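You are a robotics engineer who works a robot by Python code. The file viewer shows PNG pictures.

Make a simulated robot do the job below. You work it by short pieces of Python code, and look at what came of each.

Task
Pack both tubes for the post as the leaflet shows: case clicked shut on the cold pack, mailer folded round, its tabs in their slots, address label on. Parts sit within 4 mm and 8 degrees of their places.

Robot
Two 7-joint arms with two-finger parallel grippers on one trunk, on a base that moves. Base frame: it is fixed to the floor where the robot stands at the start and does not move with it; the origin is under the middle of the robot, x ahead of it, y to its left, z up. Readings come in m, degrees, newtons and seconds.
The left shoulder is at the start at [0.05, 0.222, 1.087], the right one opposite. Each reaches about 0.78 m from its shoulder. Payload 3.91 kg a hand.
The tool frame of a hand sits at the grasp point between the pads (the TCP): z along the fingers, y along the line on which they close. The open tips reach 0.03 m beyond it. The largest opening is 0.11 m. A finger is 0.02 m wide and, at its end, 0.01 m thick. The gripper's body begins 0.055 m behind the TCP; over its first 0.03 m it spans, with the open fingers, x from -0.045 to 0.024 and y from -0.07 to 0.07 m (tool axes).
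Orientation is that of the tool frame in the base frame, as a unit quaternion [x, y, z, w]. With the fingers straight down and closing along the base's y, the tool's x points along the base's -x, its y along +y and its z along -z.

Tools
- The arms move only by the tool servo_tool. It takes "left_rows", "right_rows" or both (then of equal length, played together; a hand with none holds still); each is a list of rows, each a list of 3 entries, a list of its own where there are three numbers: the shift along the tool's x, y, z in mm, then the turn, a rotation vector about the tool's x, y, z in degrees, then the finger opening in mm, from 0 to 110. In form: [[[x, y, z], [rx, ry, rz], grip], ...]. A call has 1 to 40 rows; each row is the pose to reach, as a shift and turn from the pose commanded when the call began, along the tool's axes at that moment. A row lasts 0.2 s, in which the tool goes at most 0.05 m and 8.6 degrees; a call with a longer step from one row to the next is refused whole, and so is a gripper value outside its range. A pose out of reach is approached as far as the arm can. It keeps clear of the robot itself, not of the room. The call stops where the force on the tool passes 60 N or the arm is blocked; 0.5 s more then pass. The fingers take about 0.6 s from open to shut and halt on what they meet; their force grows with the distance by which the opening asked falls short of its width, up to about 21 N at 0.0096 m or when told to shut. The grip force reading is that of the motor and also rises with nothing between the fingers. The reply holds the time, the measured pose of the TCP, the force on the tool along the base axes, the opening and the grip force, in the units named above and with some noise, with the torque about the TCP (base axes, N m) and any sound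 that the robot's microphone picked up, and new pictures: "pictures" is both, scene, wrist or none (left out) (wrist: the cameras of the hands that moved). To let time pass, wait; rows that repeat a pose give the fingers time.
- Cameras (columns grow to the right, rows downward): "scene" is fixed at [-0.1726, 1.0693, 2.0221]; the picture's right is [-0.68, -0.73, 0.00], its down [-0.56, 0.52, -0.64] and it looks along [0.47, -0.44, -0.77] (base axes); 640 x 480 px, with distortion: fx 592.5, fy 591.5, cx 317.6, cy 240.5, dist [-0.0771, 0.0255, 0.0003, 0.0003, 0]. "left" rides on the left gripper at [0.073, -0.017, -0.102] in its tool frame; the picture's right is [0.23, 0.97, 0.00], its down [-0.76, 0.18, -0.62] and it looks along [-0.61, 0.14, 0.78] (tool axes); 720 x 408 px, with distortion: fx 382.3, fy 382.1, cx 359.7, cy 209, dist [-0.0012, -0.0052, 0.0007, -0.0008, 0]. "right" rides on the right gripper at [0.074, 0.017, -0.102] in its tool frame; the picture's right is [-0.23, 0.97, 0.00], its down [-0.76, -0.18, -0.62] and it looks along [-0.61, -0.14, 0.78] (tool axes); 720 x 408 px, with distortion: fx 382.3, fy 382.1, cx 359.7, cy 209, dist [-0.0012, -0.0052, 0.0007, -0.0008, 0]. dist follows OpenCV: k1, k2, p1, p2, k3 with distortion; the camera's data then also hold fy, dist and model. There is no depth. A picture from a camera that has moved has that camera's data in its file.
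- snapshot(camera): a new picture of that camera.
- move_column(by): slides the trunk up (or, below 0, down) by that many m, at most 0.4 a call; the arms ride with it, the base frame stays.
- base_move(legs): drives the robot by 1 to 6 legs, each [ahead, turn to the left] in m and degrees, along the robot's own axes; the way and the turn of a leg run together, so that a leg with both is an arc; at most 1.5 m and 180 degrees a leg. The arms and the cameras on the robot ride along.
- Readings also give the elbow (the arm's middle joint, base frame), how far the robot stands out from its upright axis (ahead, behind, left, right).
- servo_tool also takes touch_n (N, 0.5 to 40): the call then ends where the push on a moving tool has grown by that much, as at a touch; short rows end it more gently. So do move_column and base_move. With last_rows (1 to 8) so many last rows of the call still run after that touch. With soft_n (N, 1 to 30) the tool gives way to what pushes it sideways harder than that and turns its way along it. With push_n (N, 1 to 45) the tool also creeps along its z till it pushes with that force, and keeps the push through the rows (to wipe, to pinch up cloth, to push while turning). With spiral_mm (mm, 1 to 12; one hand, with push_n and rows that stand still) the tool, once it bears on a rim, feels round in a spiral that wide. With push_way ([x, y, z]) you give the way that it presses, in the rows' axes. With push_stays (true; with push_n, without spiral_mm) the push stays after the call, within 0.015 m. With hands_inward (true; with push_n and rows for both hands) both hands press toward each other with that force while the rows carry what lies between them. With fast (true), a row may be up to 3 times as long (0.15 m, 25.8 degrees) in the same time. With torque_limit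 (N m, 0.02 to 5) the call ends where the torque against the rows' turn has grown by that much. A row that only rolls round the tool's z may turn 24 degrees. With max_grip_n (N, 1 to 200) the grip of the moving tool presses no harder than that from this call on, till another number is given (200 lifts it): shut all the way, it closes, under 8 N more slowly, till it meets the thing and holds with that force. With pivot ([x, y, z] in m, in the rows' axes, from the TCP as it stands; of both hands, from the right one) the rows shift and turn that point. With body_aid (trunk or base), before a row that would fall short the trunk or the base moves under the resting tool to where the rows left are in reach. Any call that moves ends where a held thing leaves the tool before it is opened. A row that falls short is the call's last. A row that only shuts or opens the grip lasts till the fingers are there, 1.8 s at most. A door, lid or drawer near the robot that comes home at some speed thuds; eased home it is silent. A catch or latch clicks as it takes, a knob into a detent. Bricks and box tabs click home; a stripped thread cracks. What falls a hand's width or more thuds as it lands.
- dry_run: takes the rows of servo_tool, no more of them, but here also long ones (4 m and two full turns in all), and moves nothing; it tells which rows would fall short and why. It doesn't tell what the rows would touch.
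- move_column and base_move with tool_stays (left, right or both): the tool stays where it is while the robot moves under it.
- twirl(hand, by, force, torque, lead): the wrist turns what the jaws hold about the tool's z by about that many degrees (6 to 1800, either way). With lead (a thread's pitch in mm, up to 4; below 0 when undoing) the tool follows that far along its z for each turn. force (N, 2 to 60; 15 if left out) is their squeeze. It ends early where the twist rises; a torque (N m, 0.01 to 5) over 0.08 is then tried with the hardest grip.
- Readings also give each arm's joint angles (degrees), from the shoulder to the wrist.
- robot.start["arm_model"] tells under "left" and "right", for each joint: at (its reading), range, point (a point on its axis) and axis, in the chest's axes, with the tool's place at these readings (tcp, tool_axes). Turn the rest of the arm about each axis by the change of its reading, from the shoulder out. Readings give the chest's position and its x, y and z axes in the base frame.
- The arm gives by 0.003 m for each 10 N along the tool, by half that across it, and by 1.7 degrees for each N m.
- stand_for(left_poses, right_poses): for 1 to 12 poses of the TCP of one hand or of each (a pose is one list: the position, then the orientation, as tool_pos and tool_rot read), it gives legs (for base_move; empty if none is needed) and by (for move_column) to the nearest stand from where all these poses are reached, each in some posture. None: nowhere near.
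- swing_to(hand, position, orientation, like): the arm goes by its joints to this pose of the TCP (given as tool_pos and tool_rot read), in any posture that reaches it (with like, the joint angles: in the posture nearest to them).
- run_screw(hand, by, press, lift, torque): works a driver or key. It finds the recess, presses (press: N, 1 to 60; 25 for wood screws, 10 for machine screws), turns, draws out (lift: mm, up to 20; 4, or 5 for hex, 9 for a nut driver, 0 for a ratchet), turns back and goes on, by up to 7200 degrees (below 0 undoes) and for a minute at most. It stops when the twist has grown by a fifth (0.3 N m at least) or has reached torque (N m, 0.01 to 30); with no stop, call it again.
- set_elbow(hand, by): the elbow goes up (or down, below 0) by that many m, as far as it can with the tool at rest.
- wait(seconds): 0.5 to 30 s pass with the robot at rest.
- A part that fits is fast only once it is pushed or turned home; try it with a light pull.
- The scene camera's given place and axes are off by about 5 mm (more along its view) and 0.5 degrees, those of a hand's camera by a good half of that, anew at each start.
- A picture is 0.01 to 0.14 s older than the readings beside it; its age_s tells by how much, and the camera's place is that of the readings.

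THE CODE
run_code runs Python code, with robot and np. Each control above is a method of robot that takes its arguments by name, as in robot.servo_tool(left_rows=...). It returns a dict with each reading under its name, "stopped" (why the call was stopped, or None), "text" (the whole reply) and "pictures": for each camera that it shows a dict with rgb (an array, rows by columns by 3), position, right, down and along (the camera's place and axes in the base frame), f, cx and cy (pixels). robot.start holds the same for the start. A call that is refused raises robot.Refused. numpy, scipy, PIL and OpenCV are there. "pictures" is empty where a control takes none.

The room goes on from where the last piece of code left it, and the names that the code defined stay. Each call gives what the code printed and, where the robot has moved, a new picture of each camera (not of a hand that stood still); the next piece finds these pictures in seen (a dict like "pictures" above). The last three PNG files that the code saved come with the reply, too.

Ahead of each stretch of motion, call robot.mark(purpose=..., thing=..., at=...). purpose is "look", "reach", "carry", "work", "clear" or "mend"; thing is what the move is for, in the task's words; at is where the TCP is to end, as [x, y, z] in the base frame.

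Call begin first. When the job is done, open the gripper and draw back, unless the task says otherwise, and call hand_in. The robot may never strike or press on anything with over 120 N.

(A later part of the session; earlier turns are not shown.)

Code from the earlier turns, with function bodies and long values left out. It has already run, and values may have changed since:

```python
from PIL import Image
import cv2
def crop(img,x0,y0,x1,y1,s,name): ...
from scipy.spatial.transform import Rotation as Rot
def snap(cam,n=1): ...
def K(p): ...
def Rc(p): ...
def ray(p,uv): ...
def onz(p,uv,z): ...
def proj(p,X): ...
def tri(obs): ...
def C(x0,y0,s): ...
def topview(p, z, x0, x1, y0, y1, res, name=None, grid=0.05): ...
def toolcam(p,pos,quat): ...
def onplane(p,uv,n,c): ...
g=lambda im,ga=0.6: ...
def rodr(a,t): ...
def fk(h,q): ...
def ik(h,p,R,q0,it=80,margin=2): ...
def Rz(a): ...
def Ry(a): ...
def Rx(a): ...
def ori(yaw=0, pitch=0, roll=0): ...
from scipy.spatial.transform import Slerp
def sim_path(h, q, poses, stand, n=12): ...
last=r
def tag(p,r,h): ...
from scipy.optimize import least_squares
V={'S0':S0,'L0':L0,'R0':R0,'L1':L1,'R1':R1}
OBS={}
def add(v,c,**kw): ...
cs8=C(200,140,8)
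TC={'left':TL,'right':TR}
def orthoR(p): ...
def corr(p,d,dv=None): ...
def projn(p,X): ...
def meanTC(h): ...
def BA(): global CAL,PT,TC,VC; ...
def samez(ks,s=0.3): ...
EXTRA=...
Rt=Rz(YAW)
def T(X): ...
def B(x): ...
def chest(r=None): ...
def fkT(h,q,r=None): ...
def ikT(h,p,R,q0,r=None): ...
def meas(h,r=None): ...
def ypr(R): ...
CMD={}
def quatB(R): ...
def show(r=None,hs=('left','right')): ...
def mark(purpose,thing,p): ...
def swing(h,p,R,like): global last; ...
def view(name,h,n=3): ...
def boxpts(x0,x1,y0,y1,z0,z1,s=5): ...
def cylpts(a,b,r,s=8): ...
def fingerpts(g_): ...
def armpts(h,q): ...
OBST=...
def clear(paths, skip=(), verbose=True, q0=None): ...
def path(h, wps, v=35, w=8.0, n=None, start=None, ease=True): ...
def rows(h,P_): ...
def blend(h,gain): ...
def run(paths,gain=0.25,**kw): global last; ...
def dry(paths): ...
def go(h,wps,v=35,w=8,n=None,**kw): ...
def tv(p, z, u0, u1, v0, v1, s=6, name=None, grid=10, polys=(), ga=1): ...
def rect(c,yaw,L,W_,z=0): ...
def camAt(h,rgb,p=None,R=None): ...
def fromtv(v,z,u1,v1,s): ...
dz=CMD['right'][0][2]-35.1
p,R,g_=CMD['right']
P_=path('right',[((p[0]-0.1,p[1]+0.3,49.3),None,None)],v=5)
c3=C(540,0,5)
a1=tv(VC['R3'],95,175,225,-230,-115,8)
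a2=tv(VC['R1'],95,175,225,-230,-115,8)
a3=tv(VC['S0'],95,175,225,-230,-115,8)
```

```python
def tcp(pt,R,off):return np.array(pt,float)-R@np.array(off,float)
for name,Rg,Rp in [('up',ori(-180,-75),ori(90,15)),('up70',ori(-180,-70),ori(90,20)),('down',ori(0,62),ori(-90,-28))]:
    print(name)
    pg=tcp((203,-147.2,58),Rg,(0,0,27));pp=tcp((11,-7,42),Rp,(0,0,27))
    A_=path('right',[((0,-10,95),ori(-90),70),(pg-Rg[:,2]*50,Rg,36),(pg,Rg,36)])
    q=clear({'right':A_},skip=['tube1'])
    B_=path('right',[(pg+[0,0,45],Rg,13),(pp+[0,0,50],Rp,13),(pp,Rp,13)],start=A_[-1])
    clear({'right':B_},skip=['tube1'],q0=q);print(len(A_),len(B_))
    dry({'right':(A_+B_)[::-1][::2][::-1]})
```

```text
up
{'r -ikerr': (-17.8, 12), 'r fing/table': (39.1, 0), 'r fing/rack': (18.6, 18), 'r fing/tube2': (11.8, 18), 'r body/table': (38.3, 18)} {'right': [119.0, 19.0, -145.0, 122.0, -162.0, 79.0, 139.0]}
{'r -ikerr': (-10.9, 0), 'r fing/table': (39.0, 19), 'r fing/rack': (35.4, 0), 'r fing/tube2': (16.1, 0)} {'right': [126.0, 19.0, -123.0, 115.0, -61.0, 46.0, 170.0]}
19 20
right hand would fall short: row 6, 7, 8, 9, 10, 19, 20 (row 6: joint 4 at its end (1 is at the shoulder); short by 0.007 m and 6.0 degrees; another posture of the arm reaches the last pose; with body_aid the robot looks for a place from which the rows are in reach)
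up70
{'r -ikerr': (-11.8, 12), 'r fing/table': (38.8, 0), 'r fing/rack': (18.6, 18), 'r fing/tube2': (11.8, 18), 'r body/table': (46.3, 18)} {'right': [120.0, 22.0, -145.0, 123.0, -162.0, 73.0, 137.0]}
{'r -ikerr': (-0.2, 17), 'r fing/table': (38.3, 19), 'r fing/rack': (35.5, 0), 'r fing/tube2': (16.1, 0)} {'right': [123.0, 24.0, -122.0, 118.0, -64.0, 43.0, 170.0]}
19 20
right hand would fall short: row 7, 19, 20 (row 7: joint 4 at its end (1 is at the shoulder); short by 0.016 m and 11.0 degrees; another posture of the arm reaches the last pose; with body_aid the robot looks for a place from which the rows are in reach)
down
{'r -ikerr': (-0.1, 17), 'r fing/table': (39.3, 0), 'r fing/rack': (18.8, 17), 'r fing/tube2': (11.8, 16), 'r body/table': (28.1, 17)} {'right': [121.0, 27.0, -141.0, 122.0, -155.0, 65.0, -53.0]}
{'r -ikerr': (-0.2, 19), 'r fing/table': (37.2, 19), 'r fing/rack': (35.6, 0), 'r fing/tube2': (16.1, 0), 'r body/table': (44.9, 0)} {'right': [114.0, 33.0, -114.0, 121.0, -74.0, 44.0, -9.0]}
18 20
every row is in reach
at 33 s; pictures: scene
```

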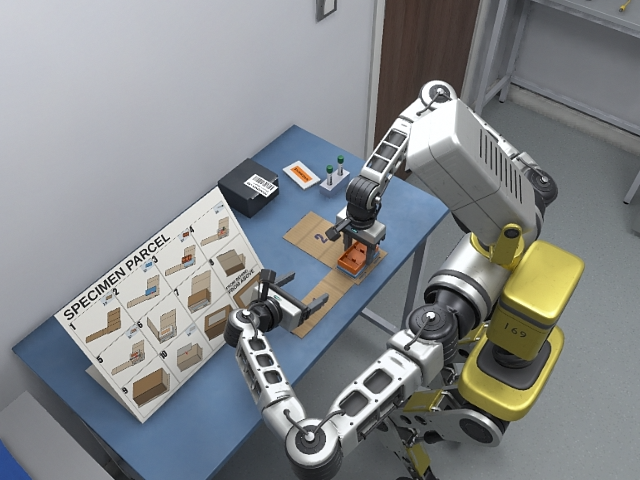

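```python
def Rlay(delta,rho):return Ry(-rho)@ori(90,delta)   # rho>0: hand leans toward the robot
DEL=12
qs,_=ikT('right',(0,-25,110),ori(-90),last['right_joint angles']);print(qs)
for phi in(0,25):
    Rg=ori(180+phi,-(90-DEL));pg=tcp((203,-147.2,52),Rg,(0,0,27));pre=pg-Rg[:,2]*45+[0,0,15]
    for seed in([100,45,-110,122,20,-60,-40],[80,60,-100,122,20,-60,-20],[115,35,-130,122,20,-70,-40]):
        q1,e=ikT('right',pre,Rg,seed);print(phi,q1.round(),round(e,1),fkT('right',q1)[2][3].round())
    q1,e=ikT('right',pre,Rg,[100,45,-110,122,20,-60,-40])
    for s in np.linspace(0,1,9):
        pp,RR,pts=fkT('right',qs+(q1-qs)*s);print('   ',pp.round(),RR[:,2].round(2),pts[5].round())
    for rho,u in((20,11),(-15,-12.5)):
        Rp=Rlay(DEL,rho);pp=tcp((u,-2,37),Rp,(0,0,27))
        B_=path('right',[(pg,Rg,36),(pg+[0,0,45],Rg,13),(pp+[0,0,50],Rp,13),(pp,Rp,13)],start=(pre,Rg,36))
        clear({'right':B_},skip=['tube1'],q0={'right':q1})
```

```text
[ 114.618   19.276 -100.714  110.834  -68.853   80.112   -0.032]
0 [ 102.   37. -128.  133.    0.  -92.  -60.] 0.0 [ -33. -396.  266.]
0 [  94.   41. -119.  133.   -3.  -92.  -68.] 0.1 [ -41. -414.  232.]
0 [ 113.   27. -141.  133.    6.  -91.  -46.] 0.0 [ -26. -356.  319.]
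    [ -0. -25. 110.] [ 0.  0. -1.] [ -0. -25. 300.]
    [-31.  22.  97.] [-0.17  0.32 -0.93] [  2. -39. 274.]
    [-46.  63. 106.] [-0.25  0.61 -0.75] [  1. -54. 248.]
    [-34.  90. 126.] [-0.17  0.84 -0.52] [ -2. -69. 224.]
    [  2.  96. 143.] [ 0.05  0.95 -0.3 ] [ -7. -85. 200.]
    [ 53.  74. 146.] [ 0.36  0.92 -0.17] [ -16. -101.  178.]
    [102.  21. 132.] [ 0.68  0.73 -0.13] [ -26. -116.  157.]
    [133. -56. 107.] [ 0.9   0.4  -0.16] [ -39. -132.  138.]
    [ 133. -147.   82.] [ 0.98  0.   -0.21] [ -53. -147.  121.]
{'r -ikerr': (-0.2, 19), 'r fing/table': (29.1, 19), 'r fing/rack': (12.6, 1), 'r fing/tube2': (11.8, 1), 'r body/table': (27.5, 1), 'r arm/table': (42.2, 1)} {'right': [78.0, 22.0, -77.0, 127.0, 64.0, -96.0, 10.0]}
{'r -ikerr': (-0.1, 21), 'r fing/table': (30.4, 21), 'r fing/rack': (13.9, 1), 'r fing/tube2': (12.2, 1), 'r body/table': (28.8, 1), 'r arm/table': (43.5, 1)} {'right': [78.0, 22.0, -74.0, 107.0, 98.0, -93.0, -1.0]}
25 [ 102.   64. -129.  132.  -22.  -46.  -68.] 0.0 [-131. -496.  244.]
25 [  93.   67. -118.  132.  -20.  -44.  -74.] 0.0 [-140. -502.  223.]
25 [ 115.   57. -145.  132.  -26.  -49.  -56.] 0.1 [-114. -479.  283.]
    [ -0. -25. 110.] [ 0.  0. -1.] [ -0. -25. 300.]
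    [-11.  -9.  96.] [-0.13  0.25 -0.96] [ 13. -57. 278.]
    [-13.   6.  94.] [-0.18  0.5  -0.85] [ 22. -88. 255.]
    [ -2.  15. 101.] [-0.15  0.71 -0.69] [  25. -120.  231.]
    [ 22.  13. 111.] [-0.01  0.86 -0.51] [  24. -151.  208.]
    [ 57.  -7. 118.] [ 0.21  0.91 -0.35] [  17. -180.  184.]
    [ 94. -46. 117.] [ 0.46  0.85 -0.24] [   6. -208.  162.]
    [ 125. -104.  104.] [ 0.71  0.68 -0.19] [ -10. -233.  141.]
    [ 139. -177.   82.] [ 0.89  0.41 -0.21] [ -29. -255.  121.]
{'r -ikerr': (-0.2, 21), 'r fing/table': (29.1, 21), 'r fing/rack': (12.7, 1), 'r fing/tube2': (4.0, 1), 'r body/table': (27.6, 1), 'r body/rack': (44.9, 1), 'r body/tube2': (47.7, 1), 'r arm/table': (42.8, 1)} {'right': [90.0, 23.0, -87.0, 127.0, 69.0, -86.0, 15.0]}
{'r -ikerr': (-0.1, 23), 'r fing/table': (30.4, 23), 'r fing/rack': (14.0, 1), 'r fing/tube2': (4.1, 1), 'r body/table': (28.9, 1), 'r body/rack': (44.5, 1), 'r body/tube2': (47.1, 1), 'r arm/table': (44.0, 1)} {'right': [95.0, 24.0, -92.0, 107.0, 110.0, -78.0, -5.0]}
at 33 s; pictures: none, as the robot has not moved
```

```python
mark('clear','case',(8,-45,115))
p,R,_=CMD['right'];s0=(p+[0,0,0.5],R,66)
run({'right':[s0,s0,s0]+path('right',[((0,-5,85),None,66),((8,-45,115),None,50)],start=s0)})
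view('R7','right')
PHI=10;Rg=ori(180+PHI,-(90-DEL));pg=tcp((203,-147.2,52),Rg,(0,0,27));pre=pg-Rg[:,2]*35+[0,0,10]
q1,e=ikT('right',pre,Rg,[95,50,-120,132,-10,-70,-65]);print(q1,e)
mark('reach','first tube',pg)
swing('right',pre,Rg,q1)
view('R8','right')
def overlay(p,lines,box=None,s=3,name='a.png',ga=1):
    x0,y0,x1,y1=box or (0,0,p['rgb'].shape[1],p['rgb'].shape[0])
    im=np.array(Image.fromarray(g(p['rgb'],ga)[y0:y1,x0:x1]).resize((int((x1-x0)*s),int((y1-y0)*s)),Image.LANCZOS))
    for L in lines:
        uv=((projn(p,B(np.array(L,float)))+.5-[x0,y0])*s-.5);cv2.polylines(im,[(uv*16).round().astype(np.int32)],False,(255,0,255),1,cv2.LINE_AA,4)
    if name:Image.fromarray(im).save(name)
    return im
def circ(c,r,ax=(0,0,1)):
    ax=np.array(ax,float);ax/=np.linalg.norm(ax);e1=np.cross(ax,[.3,.5,.8]);e1/=np.linalg.norm(e1);e2=np.cross(ax,e1);th=np.linspace(0,2*np.pi,40)
    return np.array(c)+r*(np.outer(np.cos(th),e1)+np.outer(np.sin(th),e2))
def tubelines(top,ax,L=85):
    top=np.array(top,float);ax=np.array(ax,float)
    return [circ(top,8,ax),circ(top-18*ax,8.2,ax),circ(top-41*ax,6.5,ax),circ(top-L*ax,6.5,ax)]
overlay(VC['R8'],tubelines((203,-147.2,93),(0,0,1))+tubelines((203,-195.3,93),(0,0,1))+[circ((203,-147.2,33),8)],(200,0,560,220),4)
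tv(VC['R7'],37,-55,55,-75,75,6,'b.png',polys=[rect((-.7,-.2),90,96,54)])
```

```text
right meas-cmd [0.3 1.2 2.1] [-0.05 -0.5   0.12]
t 35.0 stopped None chest [-343.  -23.  228.]
right [  8.3 -43.8 117.1] [-89.8   0.    0.5] fk [  8.8 -44.5 117.5] F [0.5 0.1 0.1] M [ 0.01 -0.    0.03] open 0.05 0.1 q [ 115.   23. -101.  112.  -69.   81.   -3.]
right joints allow a turn about the tool's z of : [220.0, -170.0]
[  94.716   50.059 -122.687  132.121  -11.774  -73.845  -68.945] 0.010570579107218026
t 39.0 stopped None chest [-343.  -22.  227.]
right [ 144.1 -157.4   74.5] [-168.8  -78.1    1. ] fk [ 144.1 -158.    74.5] F [ 0.1  0.3 -0.2] M [ 0.03 -0.02 -0.02] open 0.05 0.0 q [  92.   51. -120.  132.  -12.  -73.  -71.]
at 39 s; pictures: scene, right, a.png, b.png
```

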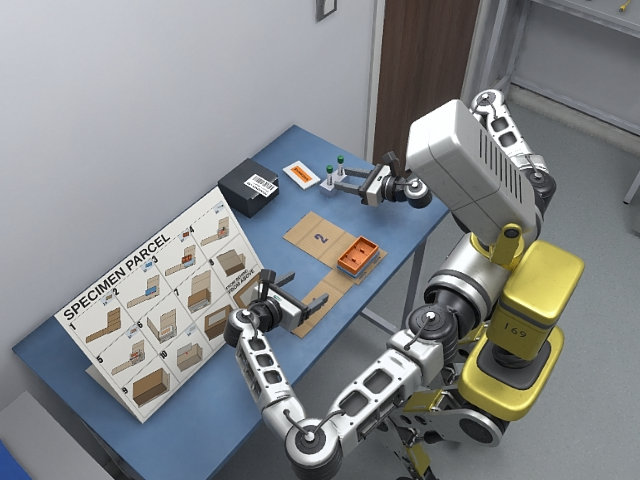

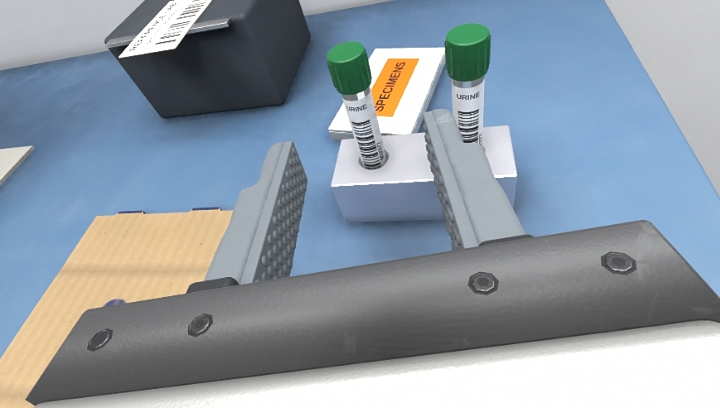

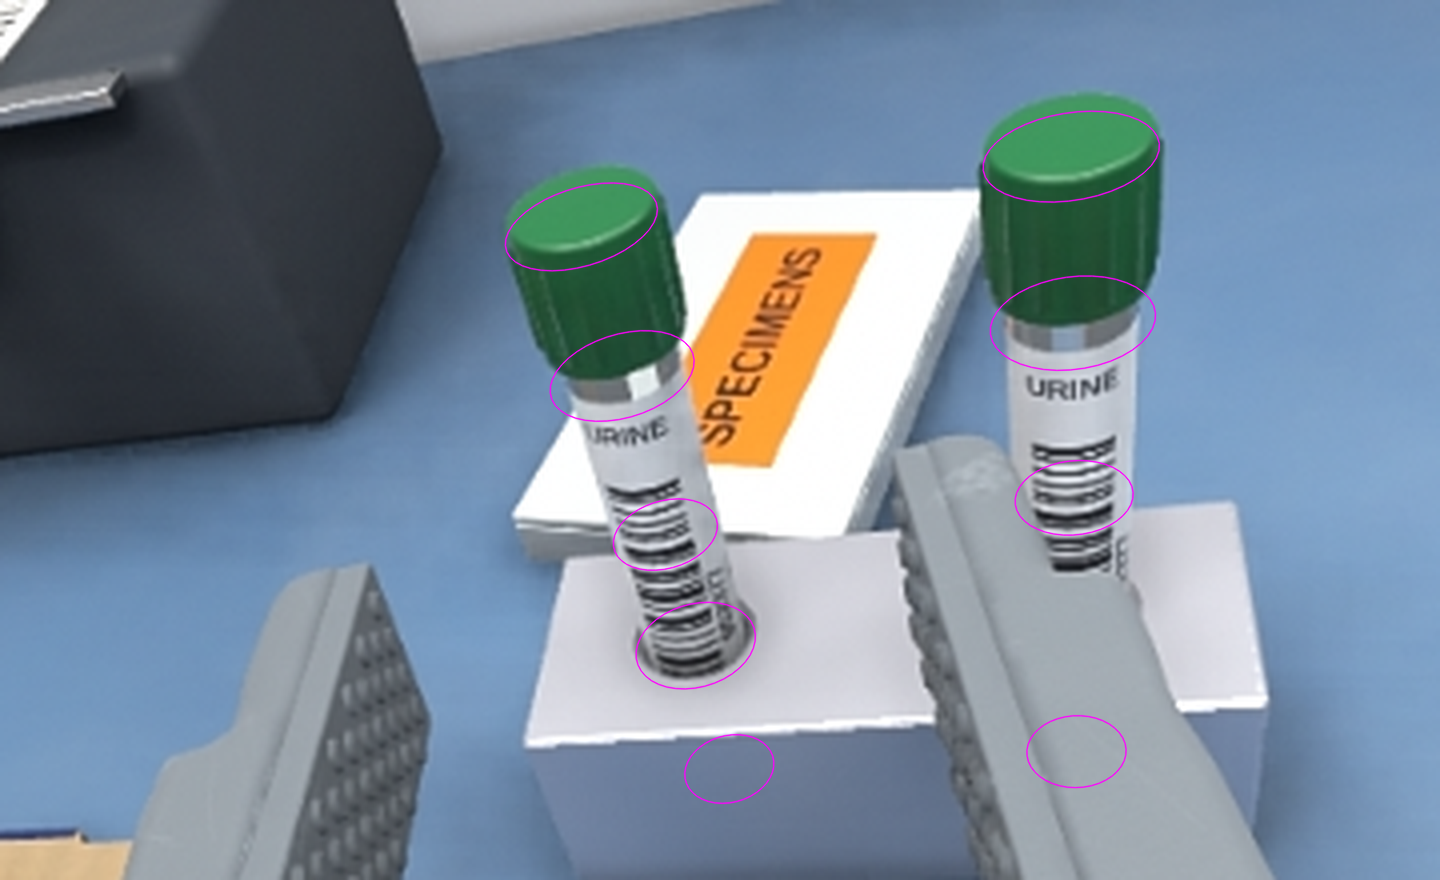

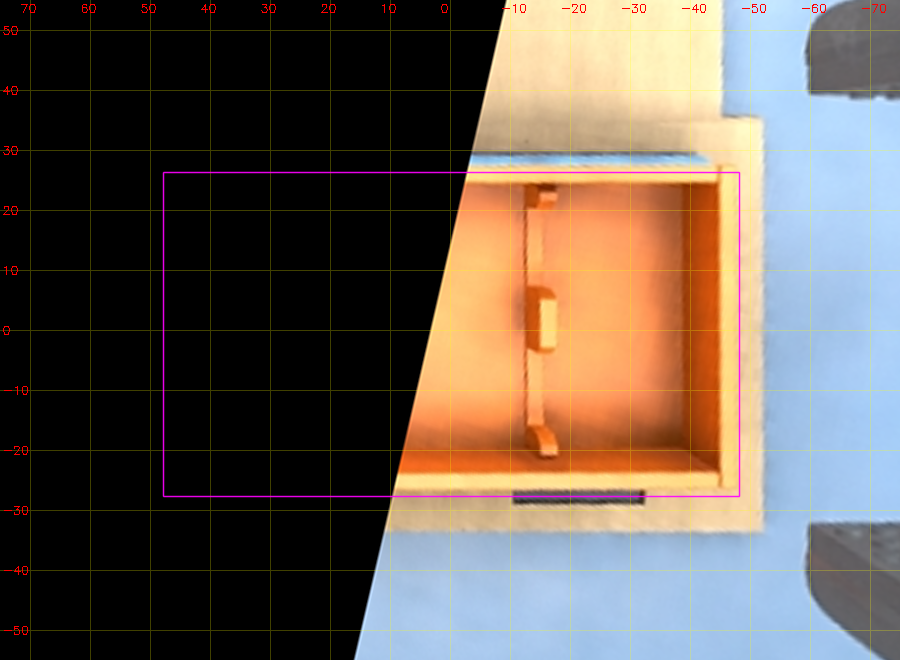

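```python
c8=C(200,0,4)
add('R8',c8,cap1=(584,209),cap2=(1072,138),rackNL=(526,745),rackFL=(565,558),rackNR=(1268,704),rackFR=(1236,502),lidNL=(513,516),lidFL=(700,194),hole1=(696,635))
add('R3',fromtv('R3',95,225,-115,8),cap2=(634,193))
add('R3',fromtv('R3',32,250,-115,8),hole1=(262,372),hole2=(647,372))
add('R1',fromtv('R1',32,250,-115,8),hole1=(262,370))
BA()
for k in('cap1','cap2','hole1','rackNL','rackFL','rackNR','rackFR','lidNL','lidNR','lidFR','lidFL','rectNR','rectFL'):print(k,T(PT[k]).round(1))
crop(g(VC['R8']['rgb'],.8),90,0,330,130,6,'a.png')
```

```text
S0 rms 0.26 [('cD', [-0.3, 1.1])] [-0.01 -0.03  0.    0.02 -0.02 -0.  ]
L0 rms 0.18 [] [ 0.04  0.32 -0.26  0.07  0.03  0.04]
R0 rms 0.16 [] [ 0.03 -0.04  0.11 -0.01 -0.05  0.  ]
L1 rms 0.18 [] [ 0.02 -0.23  0.16 -0.08 -0.03 -0.07]
R1 rms 0.19 [] [-0.14  0.03  0.43 -0.02  0.04 -0.07]
L3 rms 0.03 [] [ 0.26  0.44 -0.16  0.05 -0.04 -0.02]
R3 rms 0.12 [] [-0.15 -0.38 -0.08 -0.02  0.03 -0.01]
L4 rms 0.03 [] [-0.47  0.02  0.24 -0.    0.05 -0.01]
L5 rms 0.12 [] [ 0.77 -0.09  0.11  0.01 -0.06 -0.04]
L6 rms 0.1 [] [-0.21 -0.5  -0.6  -0.07  0.01  0.08]
L7 rms 0.15 [] [ 0.27  0.16 -0.02  0.02 -0.03  0.03]
R4 rms 0.1 [] [ 0.13  0.22  0.08  0.01 -0.04  0.03]
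R8 rms 0.08 [] [-0.47  0.07 -0.65 -0.09  0.08  0.03]
left [[0.2, -0.2], [0.3, 1.1], [0.4, -0.3], [0.0, 0.1]]
right [[-0.3, 0.1], [0.2, -0.3], [0.1, -0.4], [0.0, -0.7]]
{'scene': array([ 2.27, -0.96,  1.96,  0.06,  0.39, -0.35]), 'left': array([ 0.82, -0.18,  1.59,  0.08,  0.11, -0.06]), 'right': array([-1.14,  1.25, -4.53,  0.11,  0.  ,  0.01])} [-0.45  1.24 -0.22]
cap1 [ 203.3 -147.5   93.2]
cap2 [ 204.  -195.4   93. ]
hole1 [ 202.8 -147.5   33.2]
rackNL [ 186.  -126.6   32. ]
rackFL [ 220.4 -126.5   33.1]
rackNR [ 184.5 -215.5   34. ]
rackFR [ 220.9 -215.9   32.5]
lidNL [ 258.7 -104.8   10.6]
lidNR [ 244.5 -162.2   10.7]
lidFR [ 344.1 -186.2   10.7]
lidFL [ 356.4 -127.6   10.8]
rectNR [-30.4 -52.8   3.5]
rectFL [29.3 52.3  3.5]
at 39 s; pictures: a.png
```

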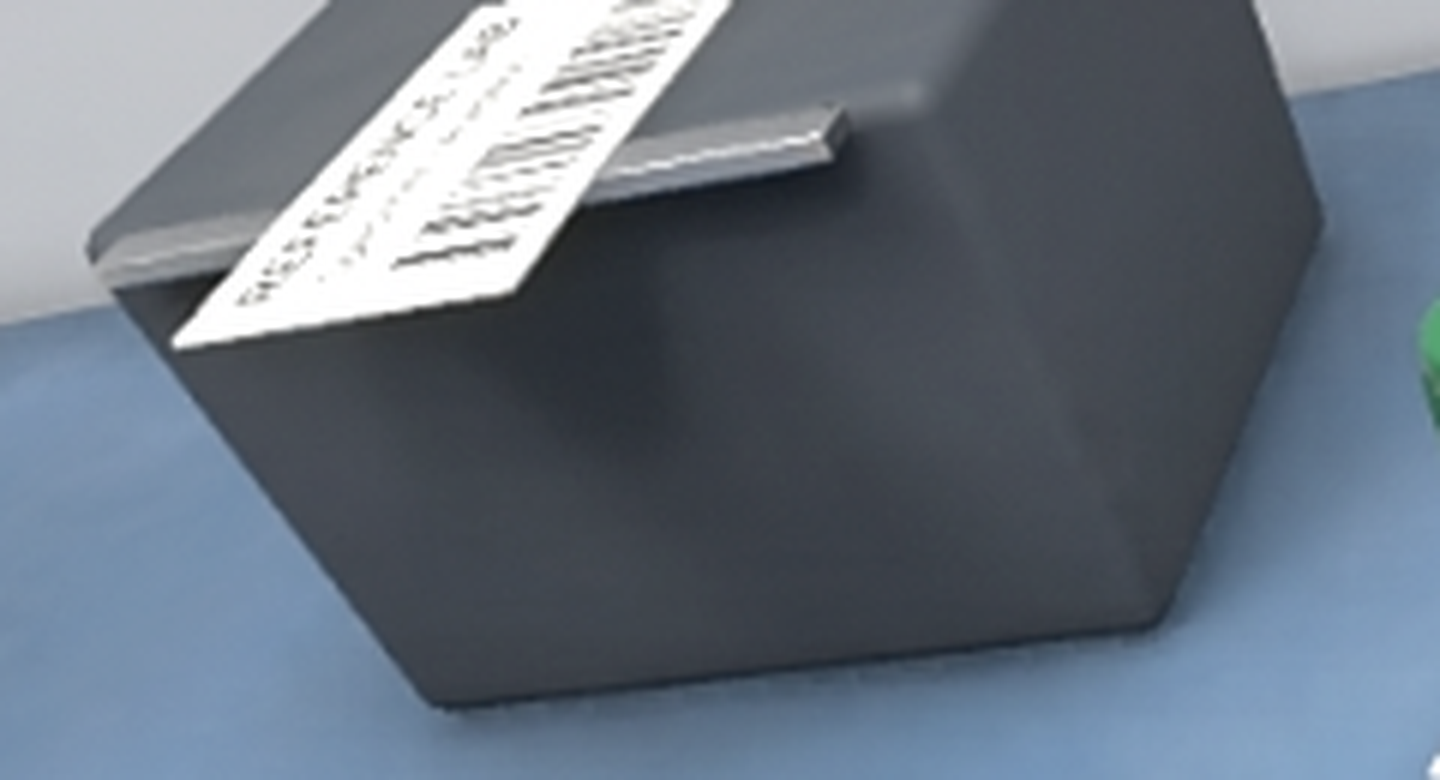

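```python
c8b=C(90,0,6);add('R8',c8b,labNL=(170,346),labNR=(516,291))
for k in('labNL','labNR'):X,e=tri([(VC[v],uv) for v,uv in OBS[k].items()]);print(k,T(X),e)
blend('right',0.4)
OFF=(0,0,26.5);pg=tcp((203.1,-147.5,52),Rg,OFF)
go('right',[(pg-Rg[:,2]*14,Rg,32),(pg,Rg,28)],v=12)
view('R9','right')
overlay(VC['R9'],tubelines((203.2,-147.5,93.2),(0,0,1))+tubelines((204,-195.4,93),(0,0,1))+[circ((203,-147.5,33),8)],(200,0,560,220),4)
```

```text
labNL [272.084  25.194  75.909] [0.3, 0.3]
labNR [272.306 -19.631  75.429] [0.3, 0.3]
right meas-cmd [ 0.2 -0.3  0.9] [0.21 0.08 0.13]
t 40.3 stopped None chest [-343.  -22.  227.]
right [ 177.8 -152.3   58.4] [-170.9  -78.    -1.1] fk [ 178.1 -152.5   59. ] F [ 0.6  0.4 -0.6] M [0.04 0.02 0.  ] open 0.0299 0.0 q [  90.   48. -119.  124.  -12.  -68.  -69.]
right joints allow a turn about the tool's z of : [350.0, -120.0]
at 40 s; pictures: scene, right, a.png
```

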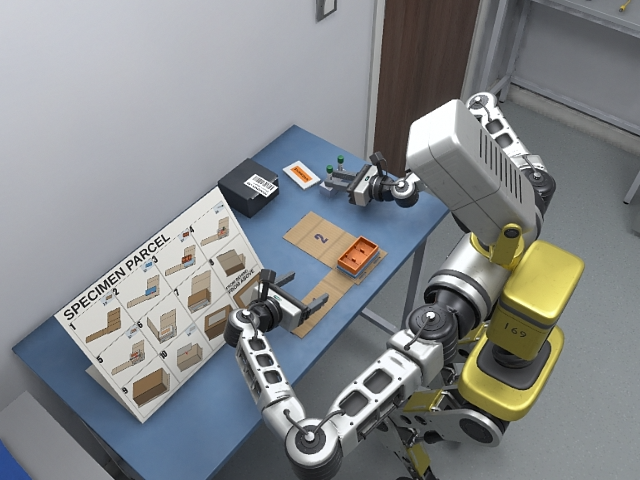

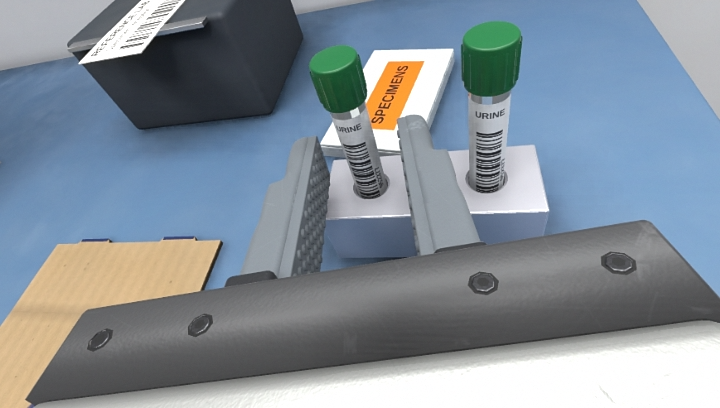

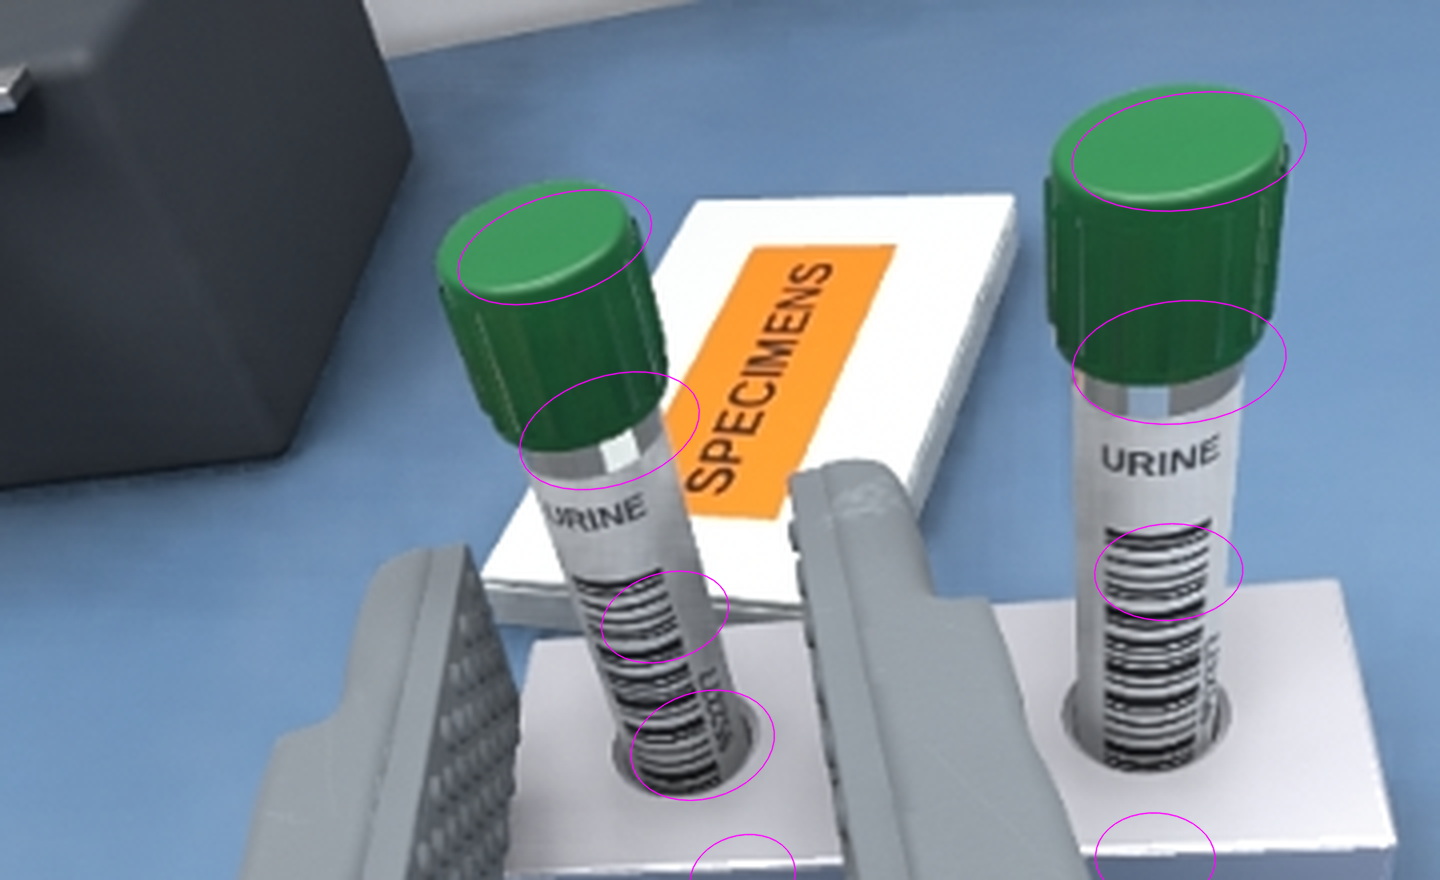

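```python
add('R9',c8,cap1=(534,237),cap2=(1167,143),rackFL=(531,641),rackNR=(1395,841),rackFR=(1339,579),lidNL=(481,579),lidFL=(696,202),lidFR=(1015,195),hole1=(684,741),hole2=(1146,716))
BA()
def toolfrom(v):
    p=VC[v];t=corr(TC[p['h']],CAL[p['h']]);R=Rc(p).T@Rc(t);return T(p['position']-R@t['position']),Rt.T@R
p,R=toolfrom('R9');print(p,ypr(R),CMD['right'][0])
for k in('cap1','cap2','hole1','hole2'):print(k,T(PT[k]).round(1))
c=T(PT['hole1']+(PT['cap1']-PT['hole1'])*19/60);print(R.T@(c-p))
print({h:TC[h]['position'] for h in TC})
```

```text
S0 rms 0.25 [('cD', [-0.3, 1.1])] [-0.01 -0.03  0.    0.02 -0.02  0.  ]
L0 rms 0.18 [] [ 0.06  0.33 -0.26  0.07  0.02  0.05]
R0 rms 0.16 [] [ 0.11 -0.1   0.1  -0.04 -0.08 -0.01]
L1 rms 0.18 [] [-0.02 -0.23  0.15 -0.08 -0.01 -0.07]
R1 rms 0.21 [] [-0.07 -0.08  0.43 -0.04  0.03 -0.07]
L3 rms 0.04 [] [ 0.24  0.52 -0.16  0.06 -0.04 -0.02]
R3 rms 0.15 [] [-0.21 -0.3  -0.04 -0.01  0.05  0.01]
L4 rms 0.03 [] [-0.49  0.1   0.24  0.01  0.05 -0.01]
L5 rms 0.12 [] [ 0.77 -0.06  0.11  0.02 -0.06 -0.04]
L6 rms 0.1 [] [-0.2  -0.48 -0.59 -0.07  0.01  0.08]
L7 rms 0.15 [] [ 0.27  0.17 -0.02  0.03 -0.03  0.04]
R4 rms 0.11 [] [ 0.08  0.35  0.07  0.01 -0.03  0.03]
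R8 rms 0.14 [] [-0.51  0.53 -0.26 -0.06  0.12  0.03]
R9 rms 0.18 [] [ 0.04 -0.78 -0.45 -0.03 -0.05 -0.06]
left [[0.2, -0.2], [0.3, 1.2], [0.4, -0.3], [0.0, 0.0]]
right [[-0.3, 0.2], [0.1, -0.2], [0.2, -0.4], [0.0, -0.7]]
{'scene': array([ 2.16, -1.  ,  2.3 ,  0.07,  0.39, -0.31]), 'left': array([ 0.77, -0.13,  1.62,  0.07,  0.1 , -0.04]), 'right': array([-1.04,  1.43, -4.53,  0.07, -0.04,  0.03])} [-0.45  1.23 -0.28]
[ 177.354 -151.781   58.706] [-171.114  -77.968   -1.23 ] [ 177.627 -152.073   57.732]
cap1 [ 203.3 -147.1   93.5]
cap2 [ 204.  -195.1   93.2]
hole1 [ 202.4 -147.1   33.8]
hole2 [ 202.7 -195.    33.4]
[-0.459 -0.121 26.466]
{'left': array([ 0.074, -0.017, -0.102]), 'right': array([ 0.073,  0.017, -0.102])}
at 40 s; pictures: none, as the robot has not moved
```

```python
p,R,_=CMD['right'];run({'right':[(p,R,0)]},max_grip_n=14)
assert 0.009<last['right_opening']<0.015
Rp=Rlay(DEL,20);seat=np.array([11.0,-1.3,37.5])
mark('carry','first tube',tcp(seat,Rp,OFF))
p,R,_=CMD['right']
A_=path('right',[(p+[0,0,42],R,0)],v=16,ease=False)
P_=A_+path('right',[(tcp((150,-115,125),Slerp([0,1],Rot.from_matrix([Rg,Rp]))(.2).as_matrix(),OFF),Slerp([0,1],Rot.from_matrix([Rg,Rp]))(.2).as_matrix(),0),(tcp(seat+[0,0,22],Rp,OFF),Rp,0)],start=A_[-1])
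del OBST['tube1']
clear({'right':P_});dry({'right':P_})
at=Rg.T@[0,0,1.]
print('tube low',[round(min((pp+RR@(np.array(OFF)+s*at))[2] for s in(-45,42))) for pp,RR,_ in P_])
run({'right':P_})
view('R10','right');view('L9','left')
p,R,_=CMD['right'];top=p+R@(np.array(OFF)+41.3*at)
def boxlines(c,L,W_,z0,z1,yaw=90):
    a=rect(c,yaw,L,W_,z0);b=rect(c,yaw,L,W_,z1);return [np.vstack([a,a[:1]]),np.vstack([b,b[:1]])]
overlay(VC['R10'],tubelines(top,R@at)+boxlines((-.7,-.2),96,54,37,37),(200,0,560,270),4,'a.png')
overlay(VC['L9'],tubelines(top,R@at)+boxlines((-.7,-.2),96,54,37,37),(280,0,440,110),7,'b.png')
```

```text
right meas-cmd [ 0.2 -0.3  0.6] [ 0.2   0.06 -0.31]
t 41.4 stopped None chest [-343.  -22.  227.]
right [ 177.9 -152.4   58.3] [-171.5  -78.    -1.3] fk [ 177.9 -152.1   58.7] F [ 0.2  0.7 -1. ] M [-0.03  0.01  0.  ] open 0.0119 11.7 q [  90.   48. -119.  124.  -12.  -69.  -69.]
left_mean force : [-0.02, 0.14, -0.06]
right_mean force : [-0.02, 0.11, 0.0]
right joints allow a turn about the tool's z of : [350.0, -120.0]
{'r -ikerr': (-0.1, 18), 'r fing/rack': (26.9, 0), 'r fing/tube2': (27.2, 0), 'r body/table': (41.7, 0)} {'right': [71.0, 18.0, -67.0, 127.0, 62.0, -106.0, 6.0]}
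every row is in reach
tube low [21, 35, 49, 57, 71, 81, 83, 83, 84, 84, 84, 84, 83, 80, 77, 72, 66, 62, 59]
right meas-cmd [1.  0.3 0.7] [-0.14  0.18  0.05]
t 45.7 stopped None chest [-343.  -22.  227.]
right [ 3.1 -6.5 84.6] [ 94.2  11.1 -20.2] fk [ 3.2 -6.3 84. ] F [ 0.3  0.1 -0.1] M [ 0.01 -0.02 -0.01] open 0.0118 11.6 q [ 87.  22. -80. 126.  70. -92.  12.]
right joints allow a turn about the tool's z of : [170.0, -190.0]
at 46 s; pictures: scene, right, a.png, b.png
```

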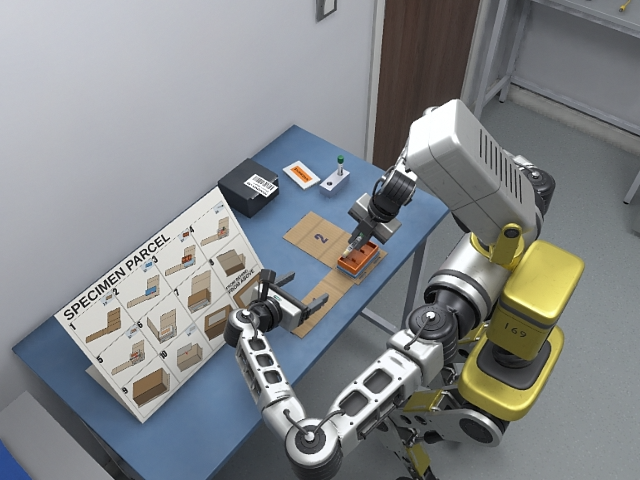

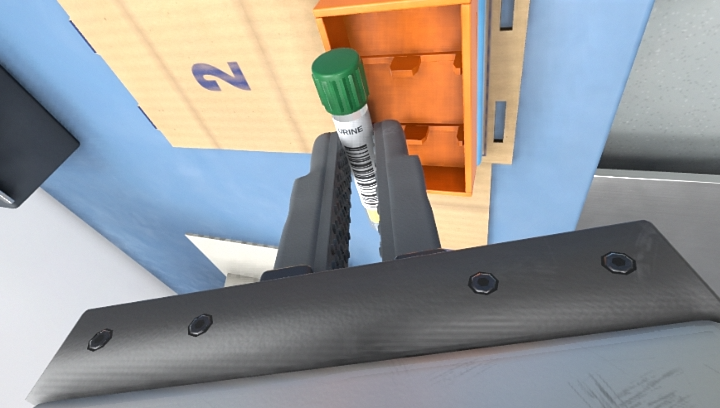

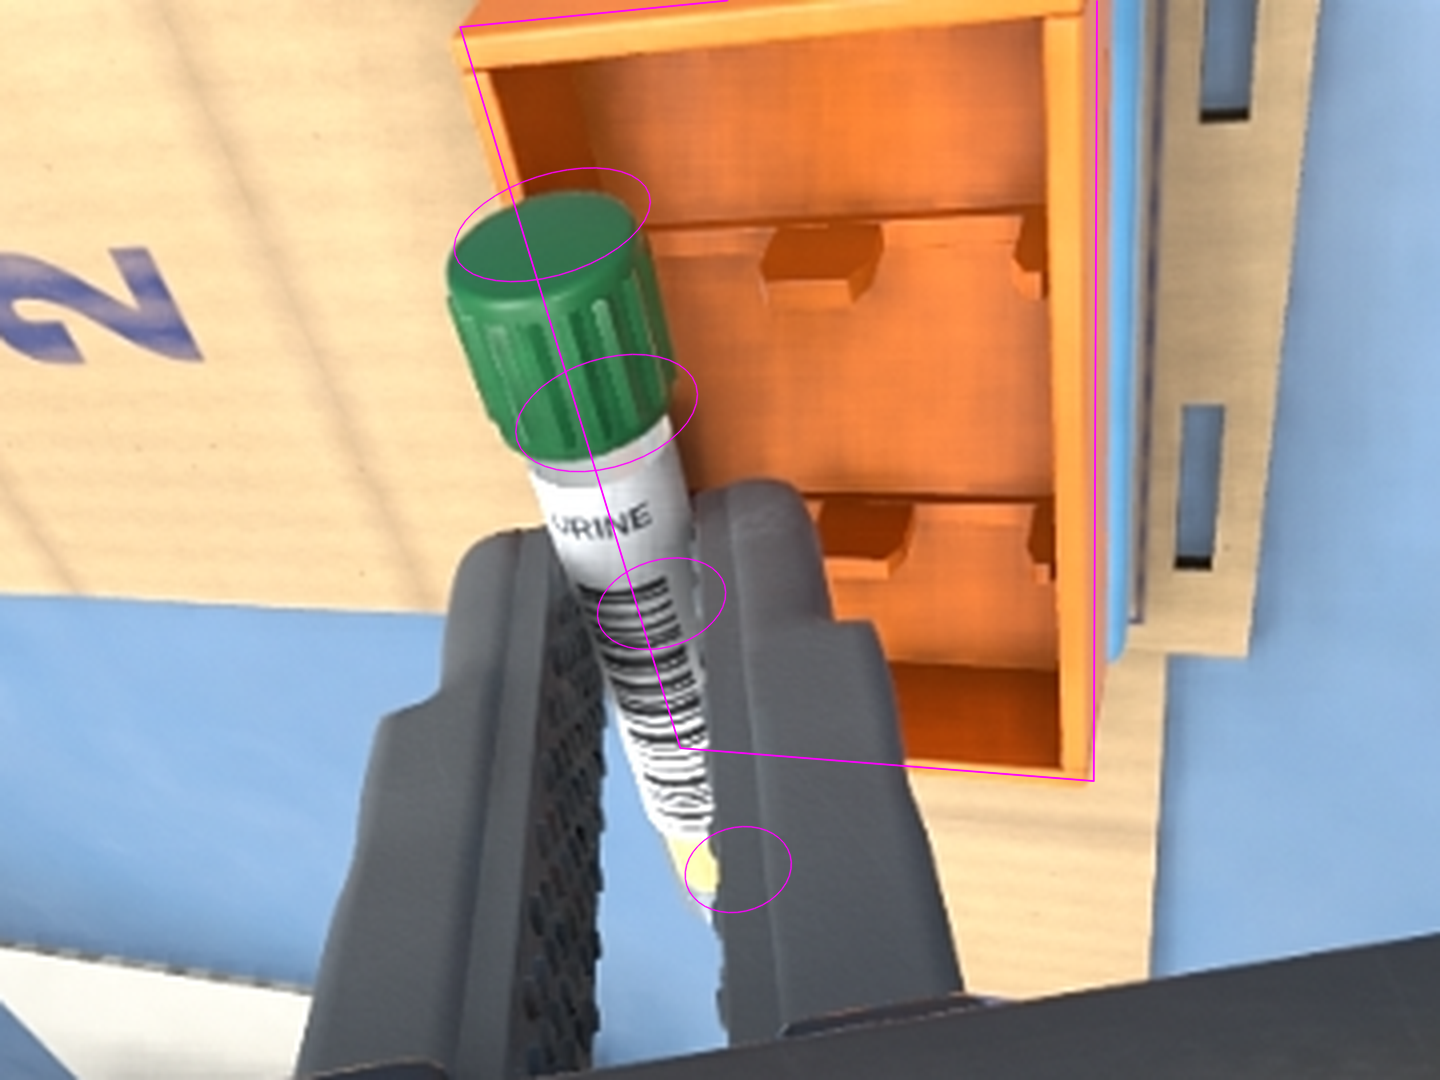

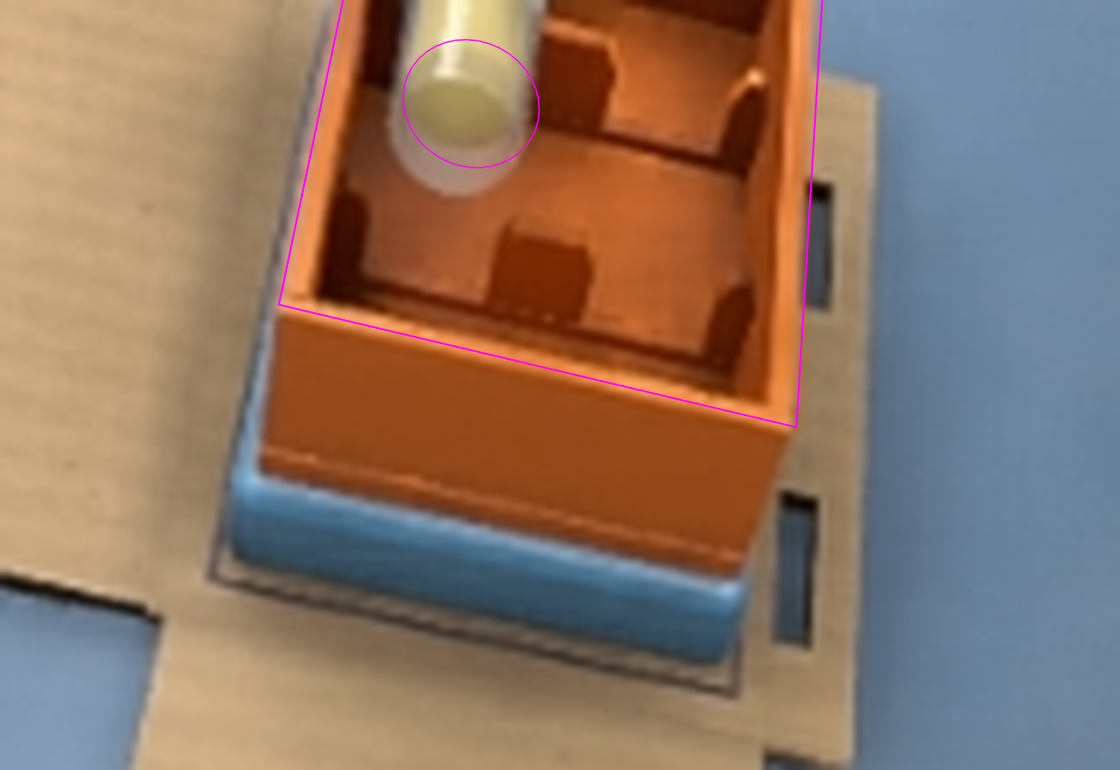

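```python
def fitview(v,pairs,sig=(0.9,0.13)):
    p0=corr(V[v],CAL[V[v]['h']]);X=B(np.array([x for x,_ in pairs],float));uv=np.array([u for _,u in pairs])
    f=lambda d:np.r_[(projn(corr(V[v],CAL[V[v]['h']],d),X)-uv).ravel()/0.6,d[:3]/sig[0],d[3:]/sig[1]]
    s=least_squares(f,np.zeros(6));VC[v]=corr(V[v],CAL[V[v]['h']],s.x);print(v,'fit',s.x.round(2),'res',(f(s.x)[:-6]*.6).round(1))
def onT(p,uv,axis,val):
    o,d=ray(p,uv);o=T(o);d=d@Rt;return o+d*(val-o[axis])/d[axis]
c9=C(280,0,7)
fitview('R10',[(T(PT['baseNL']),c8(1247,657)),(T(PT['s3NL']),c8(1211,570)),(T(PT['s2NL']),c8(1250,120)),(T(PT['rectNL']),c8(1138,621))])
fitview('L9',[(T(PT['baseNL']),c9(850,768)),(T(PT['rectFL']),c9(210,578)),(T(PT['rectNL']),c9(735,696)),(T(PT['baseNR']),c9(877,88))])
print('case corners',onT(VC['R10'],c8(452,35),2,37),onT(VC['R10'],c8(1091,783),2,37),onT(VC['L9'],c9(277,311),2,37),onT(VC['L9'],c9(794,434),2,37))
print('inner',onT(VC['R10'],c8(488,69),2,37),onT(VC['R10'],c8(1043,18),2,37),onT(VC['R10'],c8(1061,768),2,37),onT(VC['L9'],c9(315,299),2,37),onT(VC['L9'],c9(762,406),2,37))
p,R=toolfrom('R10');print(p,CMD['right'][0],meas('right')[0])
TCc={h:corr(TC[h],CAL[h]) for h in TC}
print('cap top in tool, z fixed',onplane(TCc['right'],c8(543,245),[0,0,1],(26.5+41.3*at[2])/1000)*1000,np.array(OFF)+41.3*at)
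top=p+R@(np.array(OFF)+41.0*at);print(top,R@at)
print('bottom',onT(VC['L9'],c9(457,130),2,top[2]))
```

```text
R10 fit [-0.29  0.35 -0.55 -0.04  0.01  0.06] res [-0.  -0.2 -0.1 -0.1 -0.3  0.3  0.6 -0.1]
L9 fit [-0.07  0.02 -0.09  0.01  0.02 -0.01] res [ 0.1 -0.3  0.   0.2 -0.1  0.2  0.1  0. ]
case corners [ 26.661 -47.479  37.   ] [-27.878  47.769  37.   ] [26.204 49.044 37.   ] [-27.591  49.142  37.   ]
inner [ 24.192 -44.273  37.   ] [-24.028 -44.468  37.   ] [-24.325  45.38   37.   ] [22.759 45.943 37.   ] [-24.024  46.053  37.   ]
[ 3.457 -6.221 84.008] [ 2.375 -6.735 84.043] [ 3.098 -6.512 84.6  ]
cap top in tool, z fixed [39.025  0.432 17.913] [40.397  0.    17.913]
[ 12.306 -41.746  59.696] [ 0.001 -1.     0.002]
bottom [12.009 47.005 59.696]
at 46 s; pictures: none, as the robot has not moved
```

```python
p,R,_=CMD['right']
go('right',[(p+[-0.9,-2.1,-14],R,0)],v=7,gain=0)
view('R11','right');view('L10','left')
overlay(VC['R11'],[],(200,0,560,270),4,'a.png')
overlay(VC['L10'],[],(280,0,440,110),7,'b.png')
```

```text
right meas-cmd [ 1.1  0.6 -1. ] [-0.11  0.13  0.04]
t 46.9 stopped None chest [-343.  -22.  227.]
right [ 2.5 -8.3 69. ] [ 94.2  11.1 -20.2] fk [ 2.3 -8.1 70.1] F [ 0.6 -0.1 -0.3] M [ 0.02 -0.01 -0.03] open 0.0118 11.0 q [ 85.  23. -82. 127.  68. -91.  13.]
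right joints allow a turn about the tool's z of : [170.0, -190.0]
at 47 s; pictures: scene, right, a.png, b.png
```

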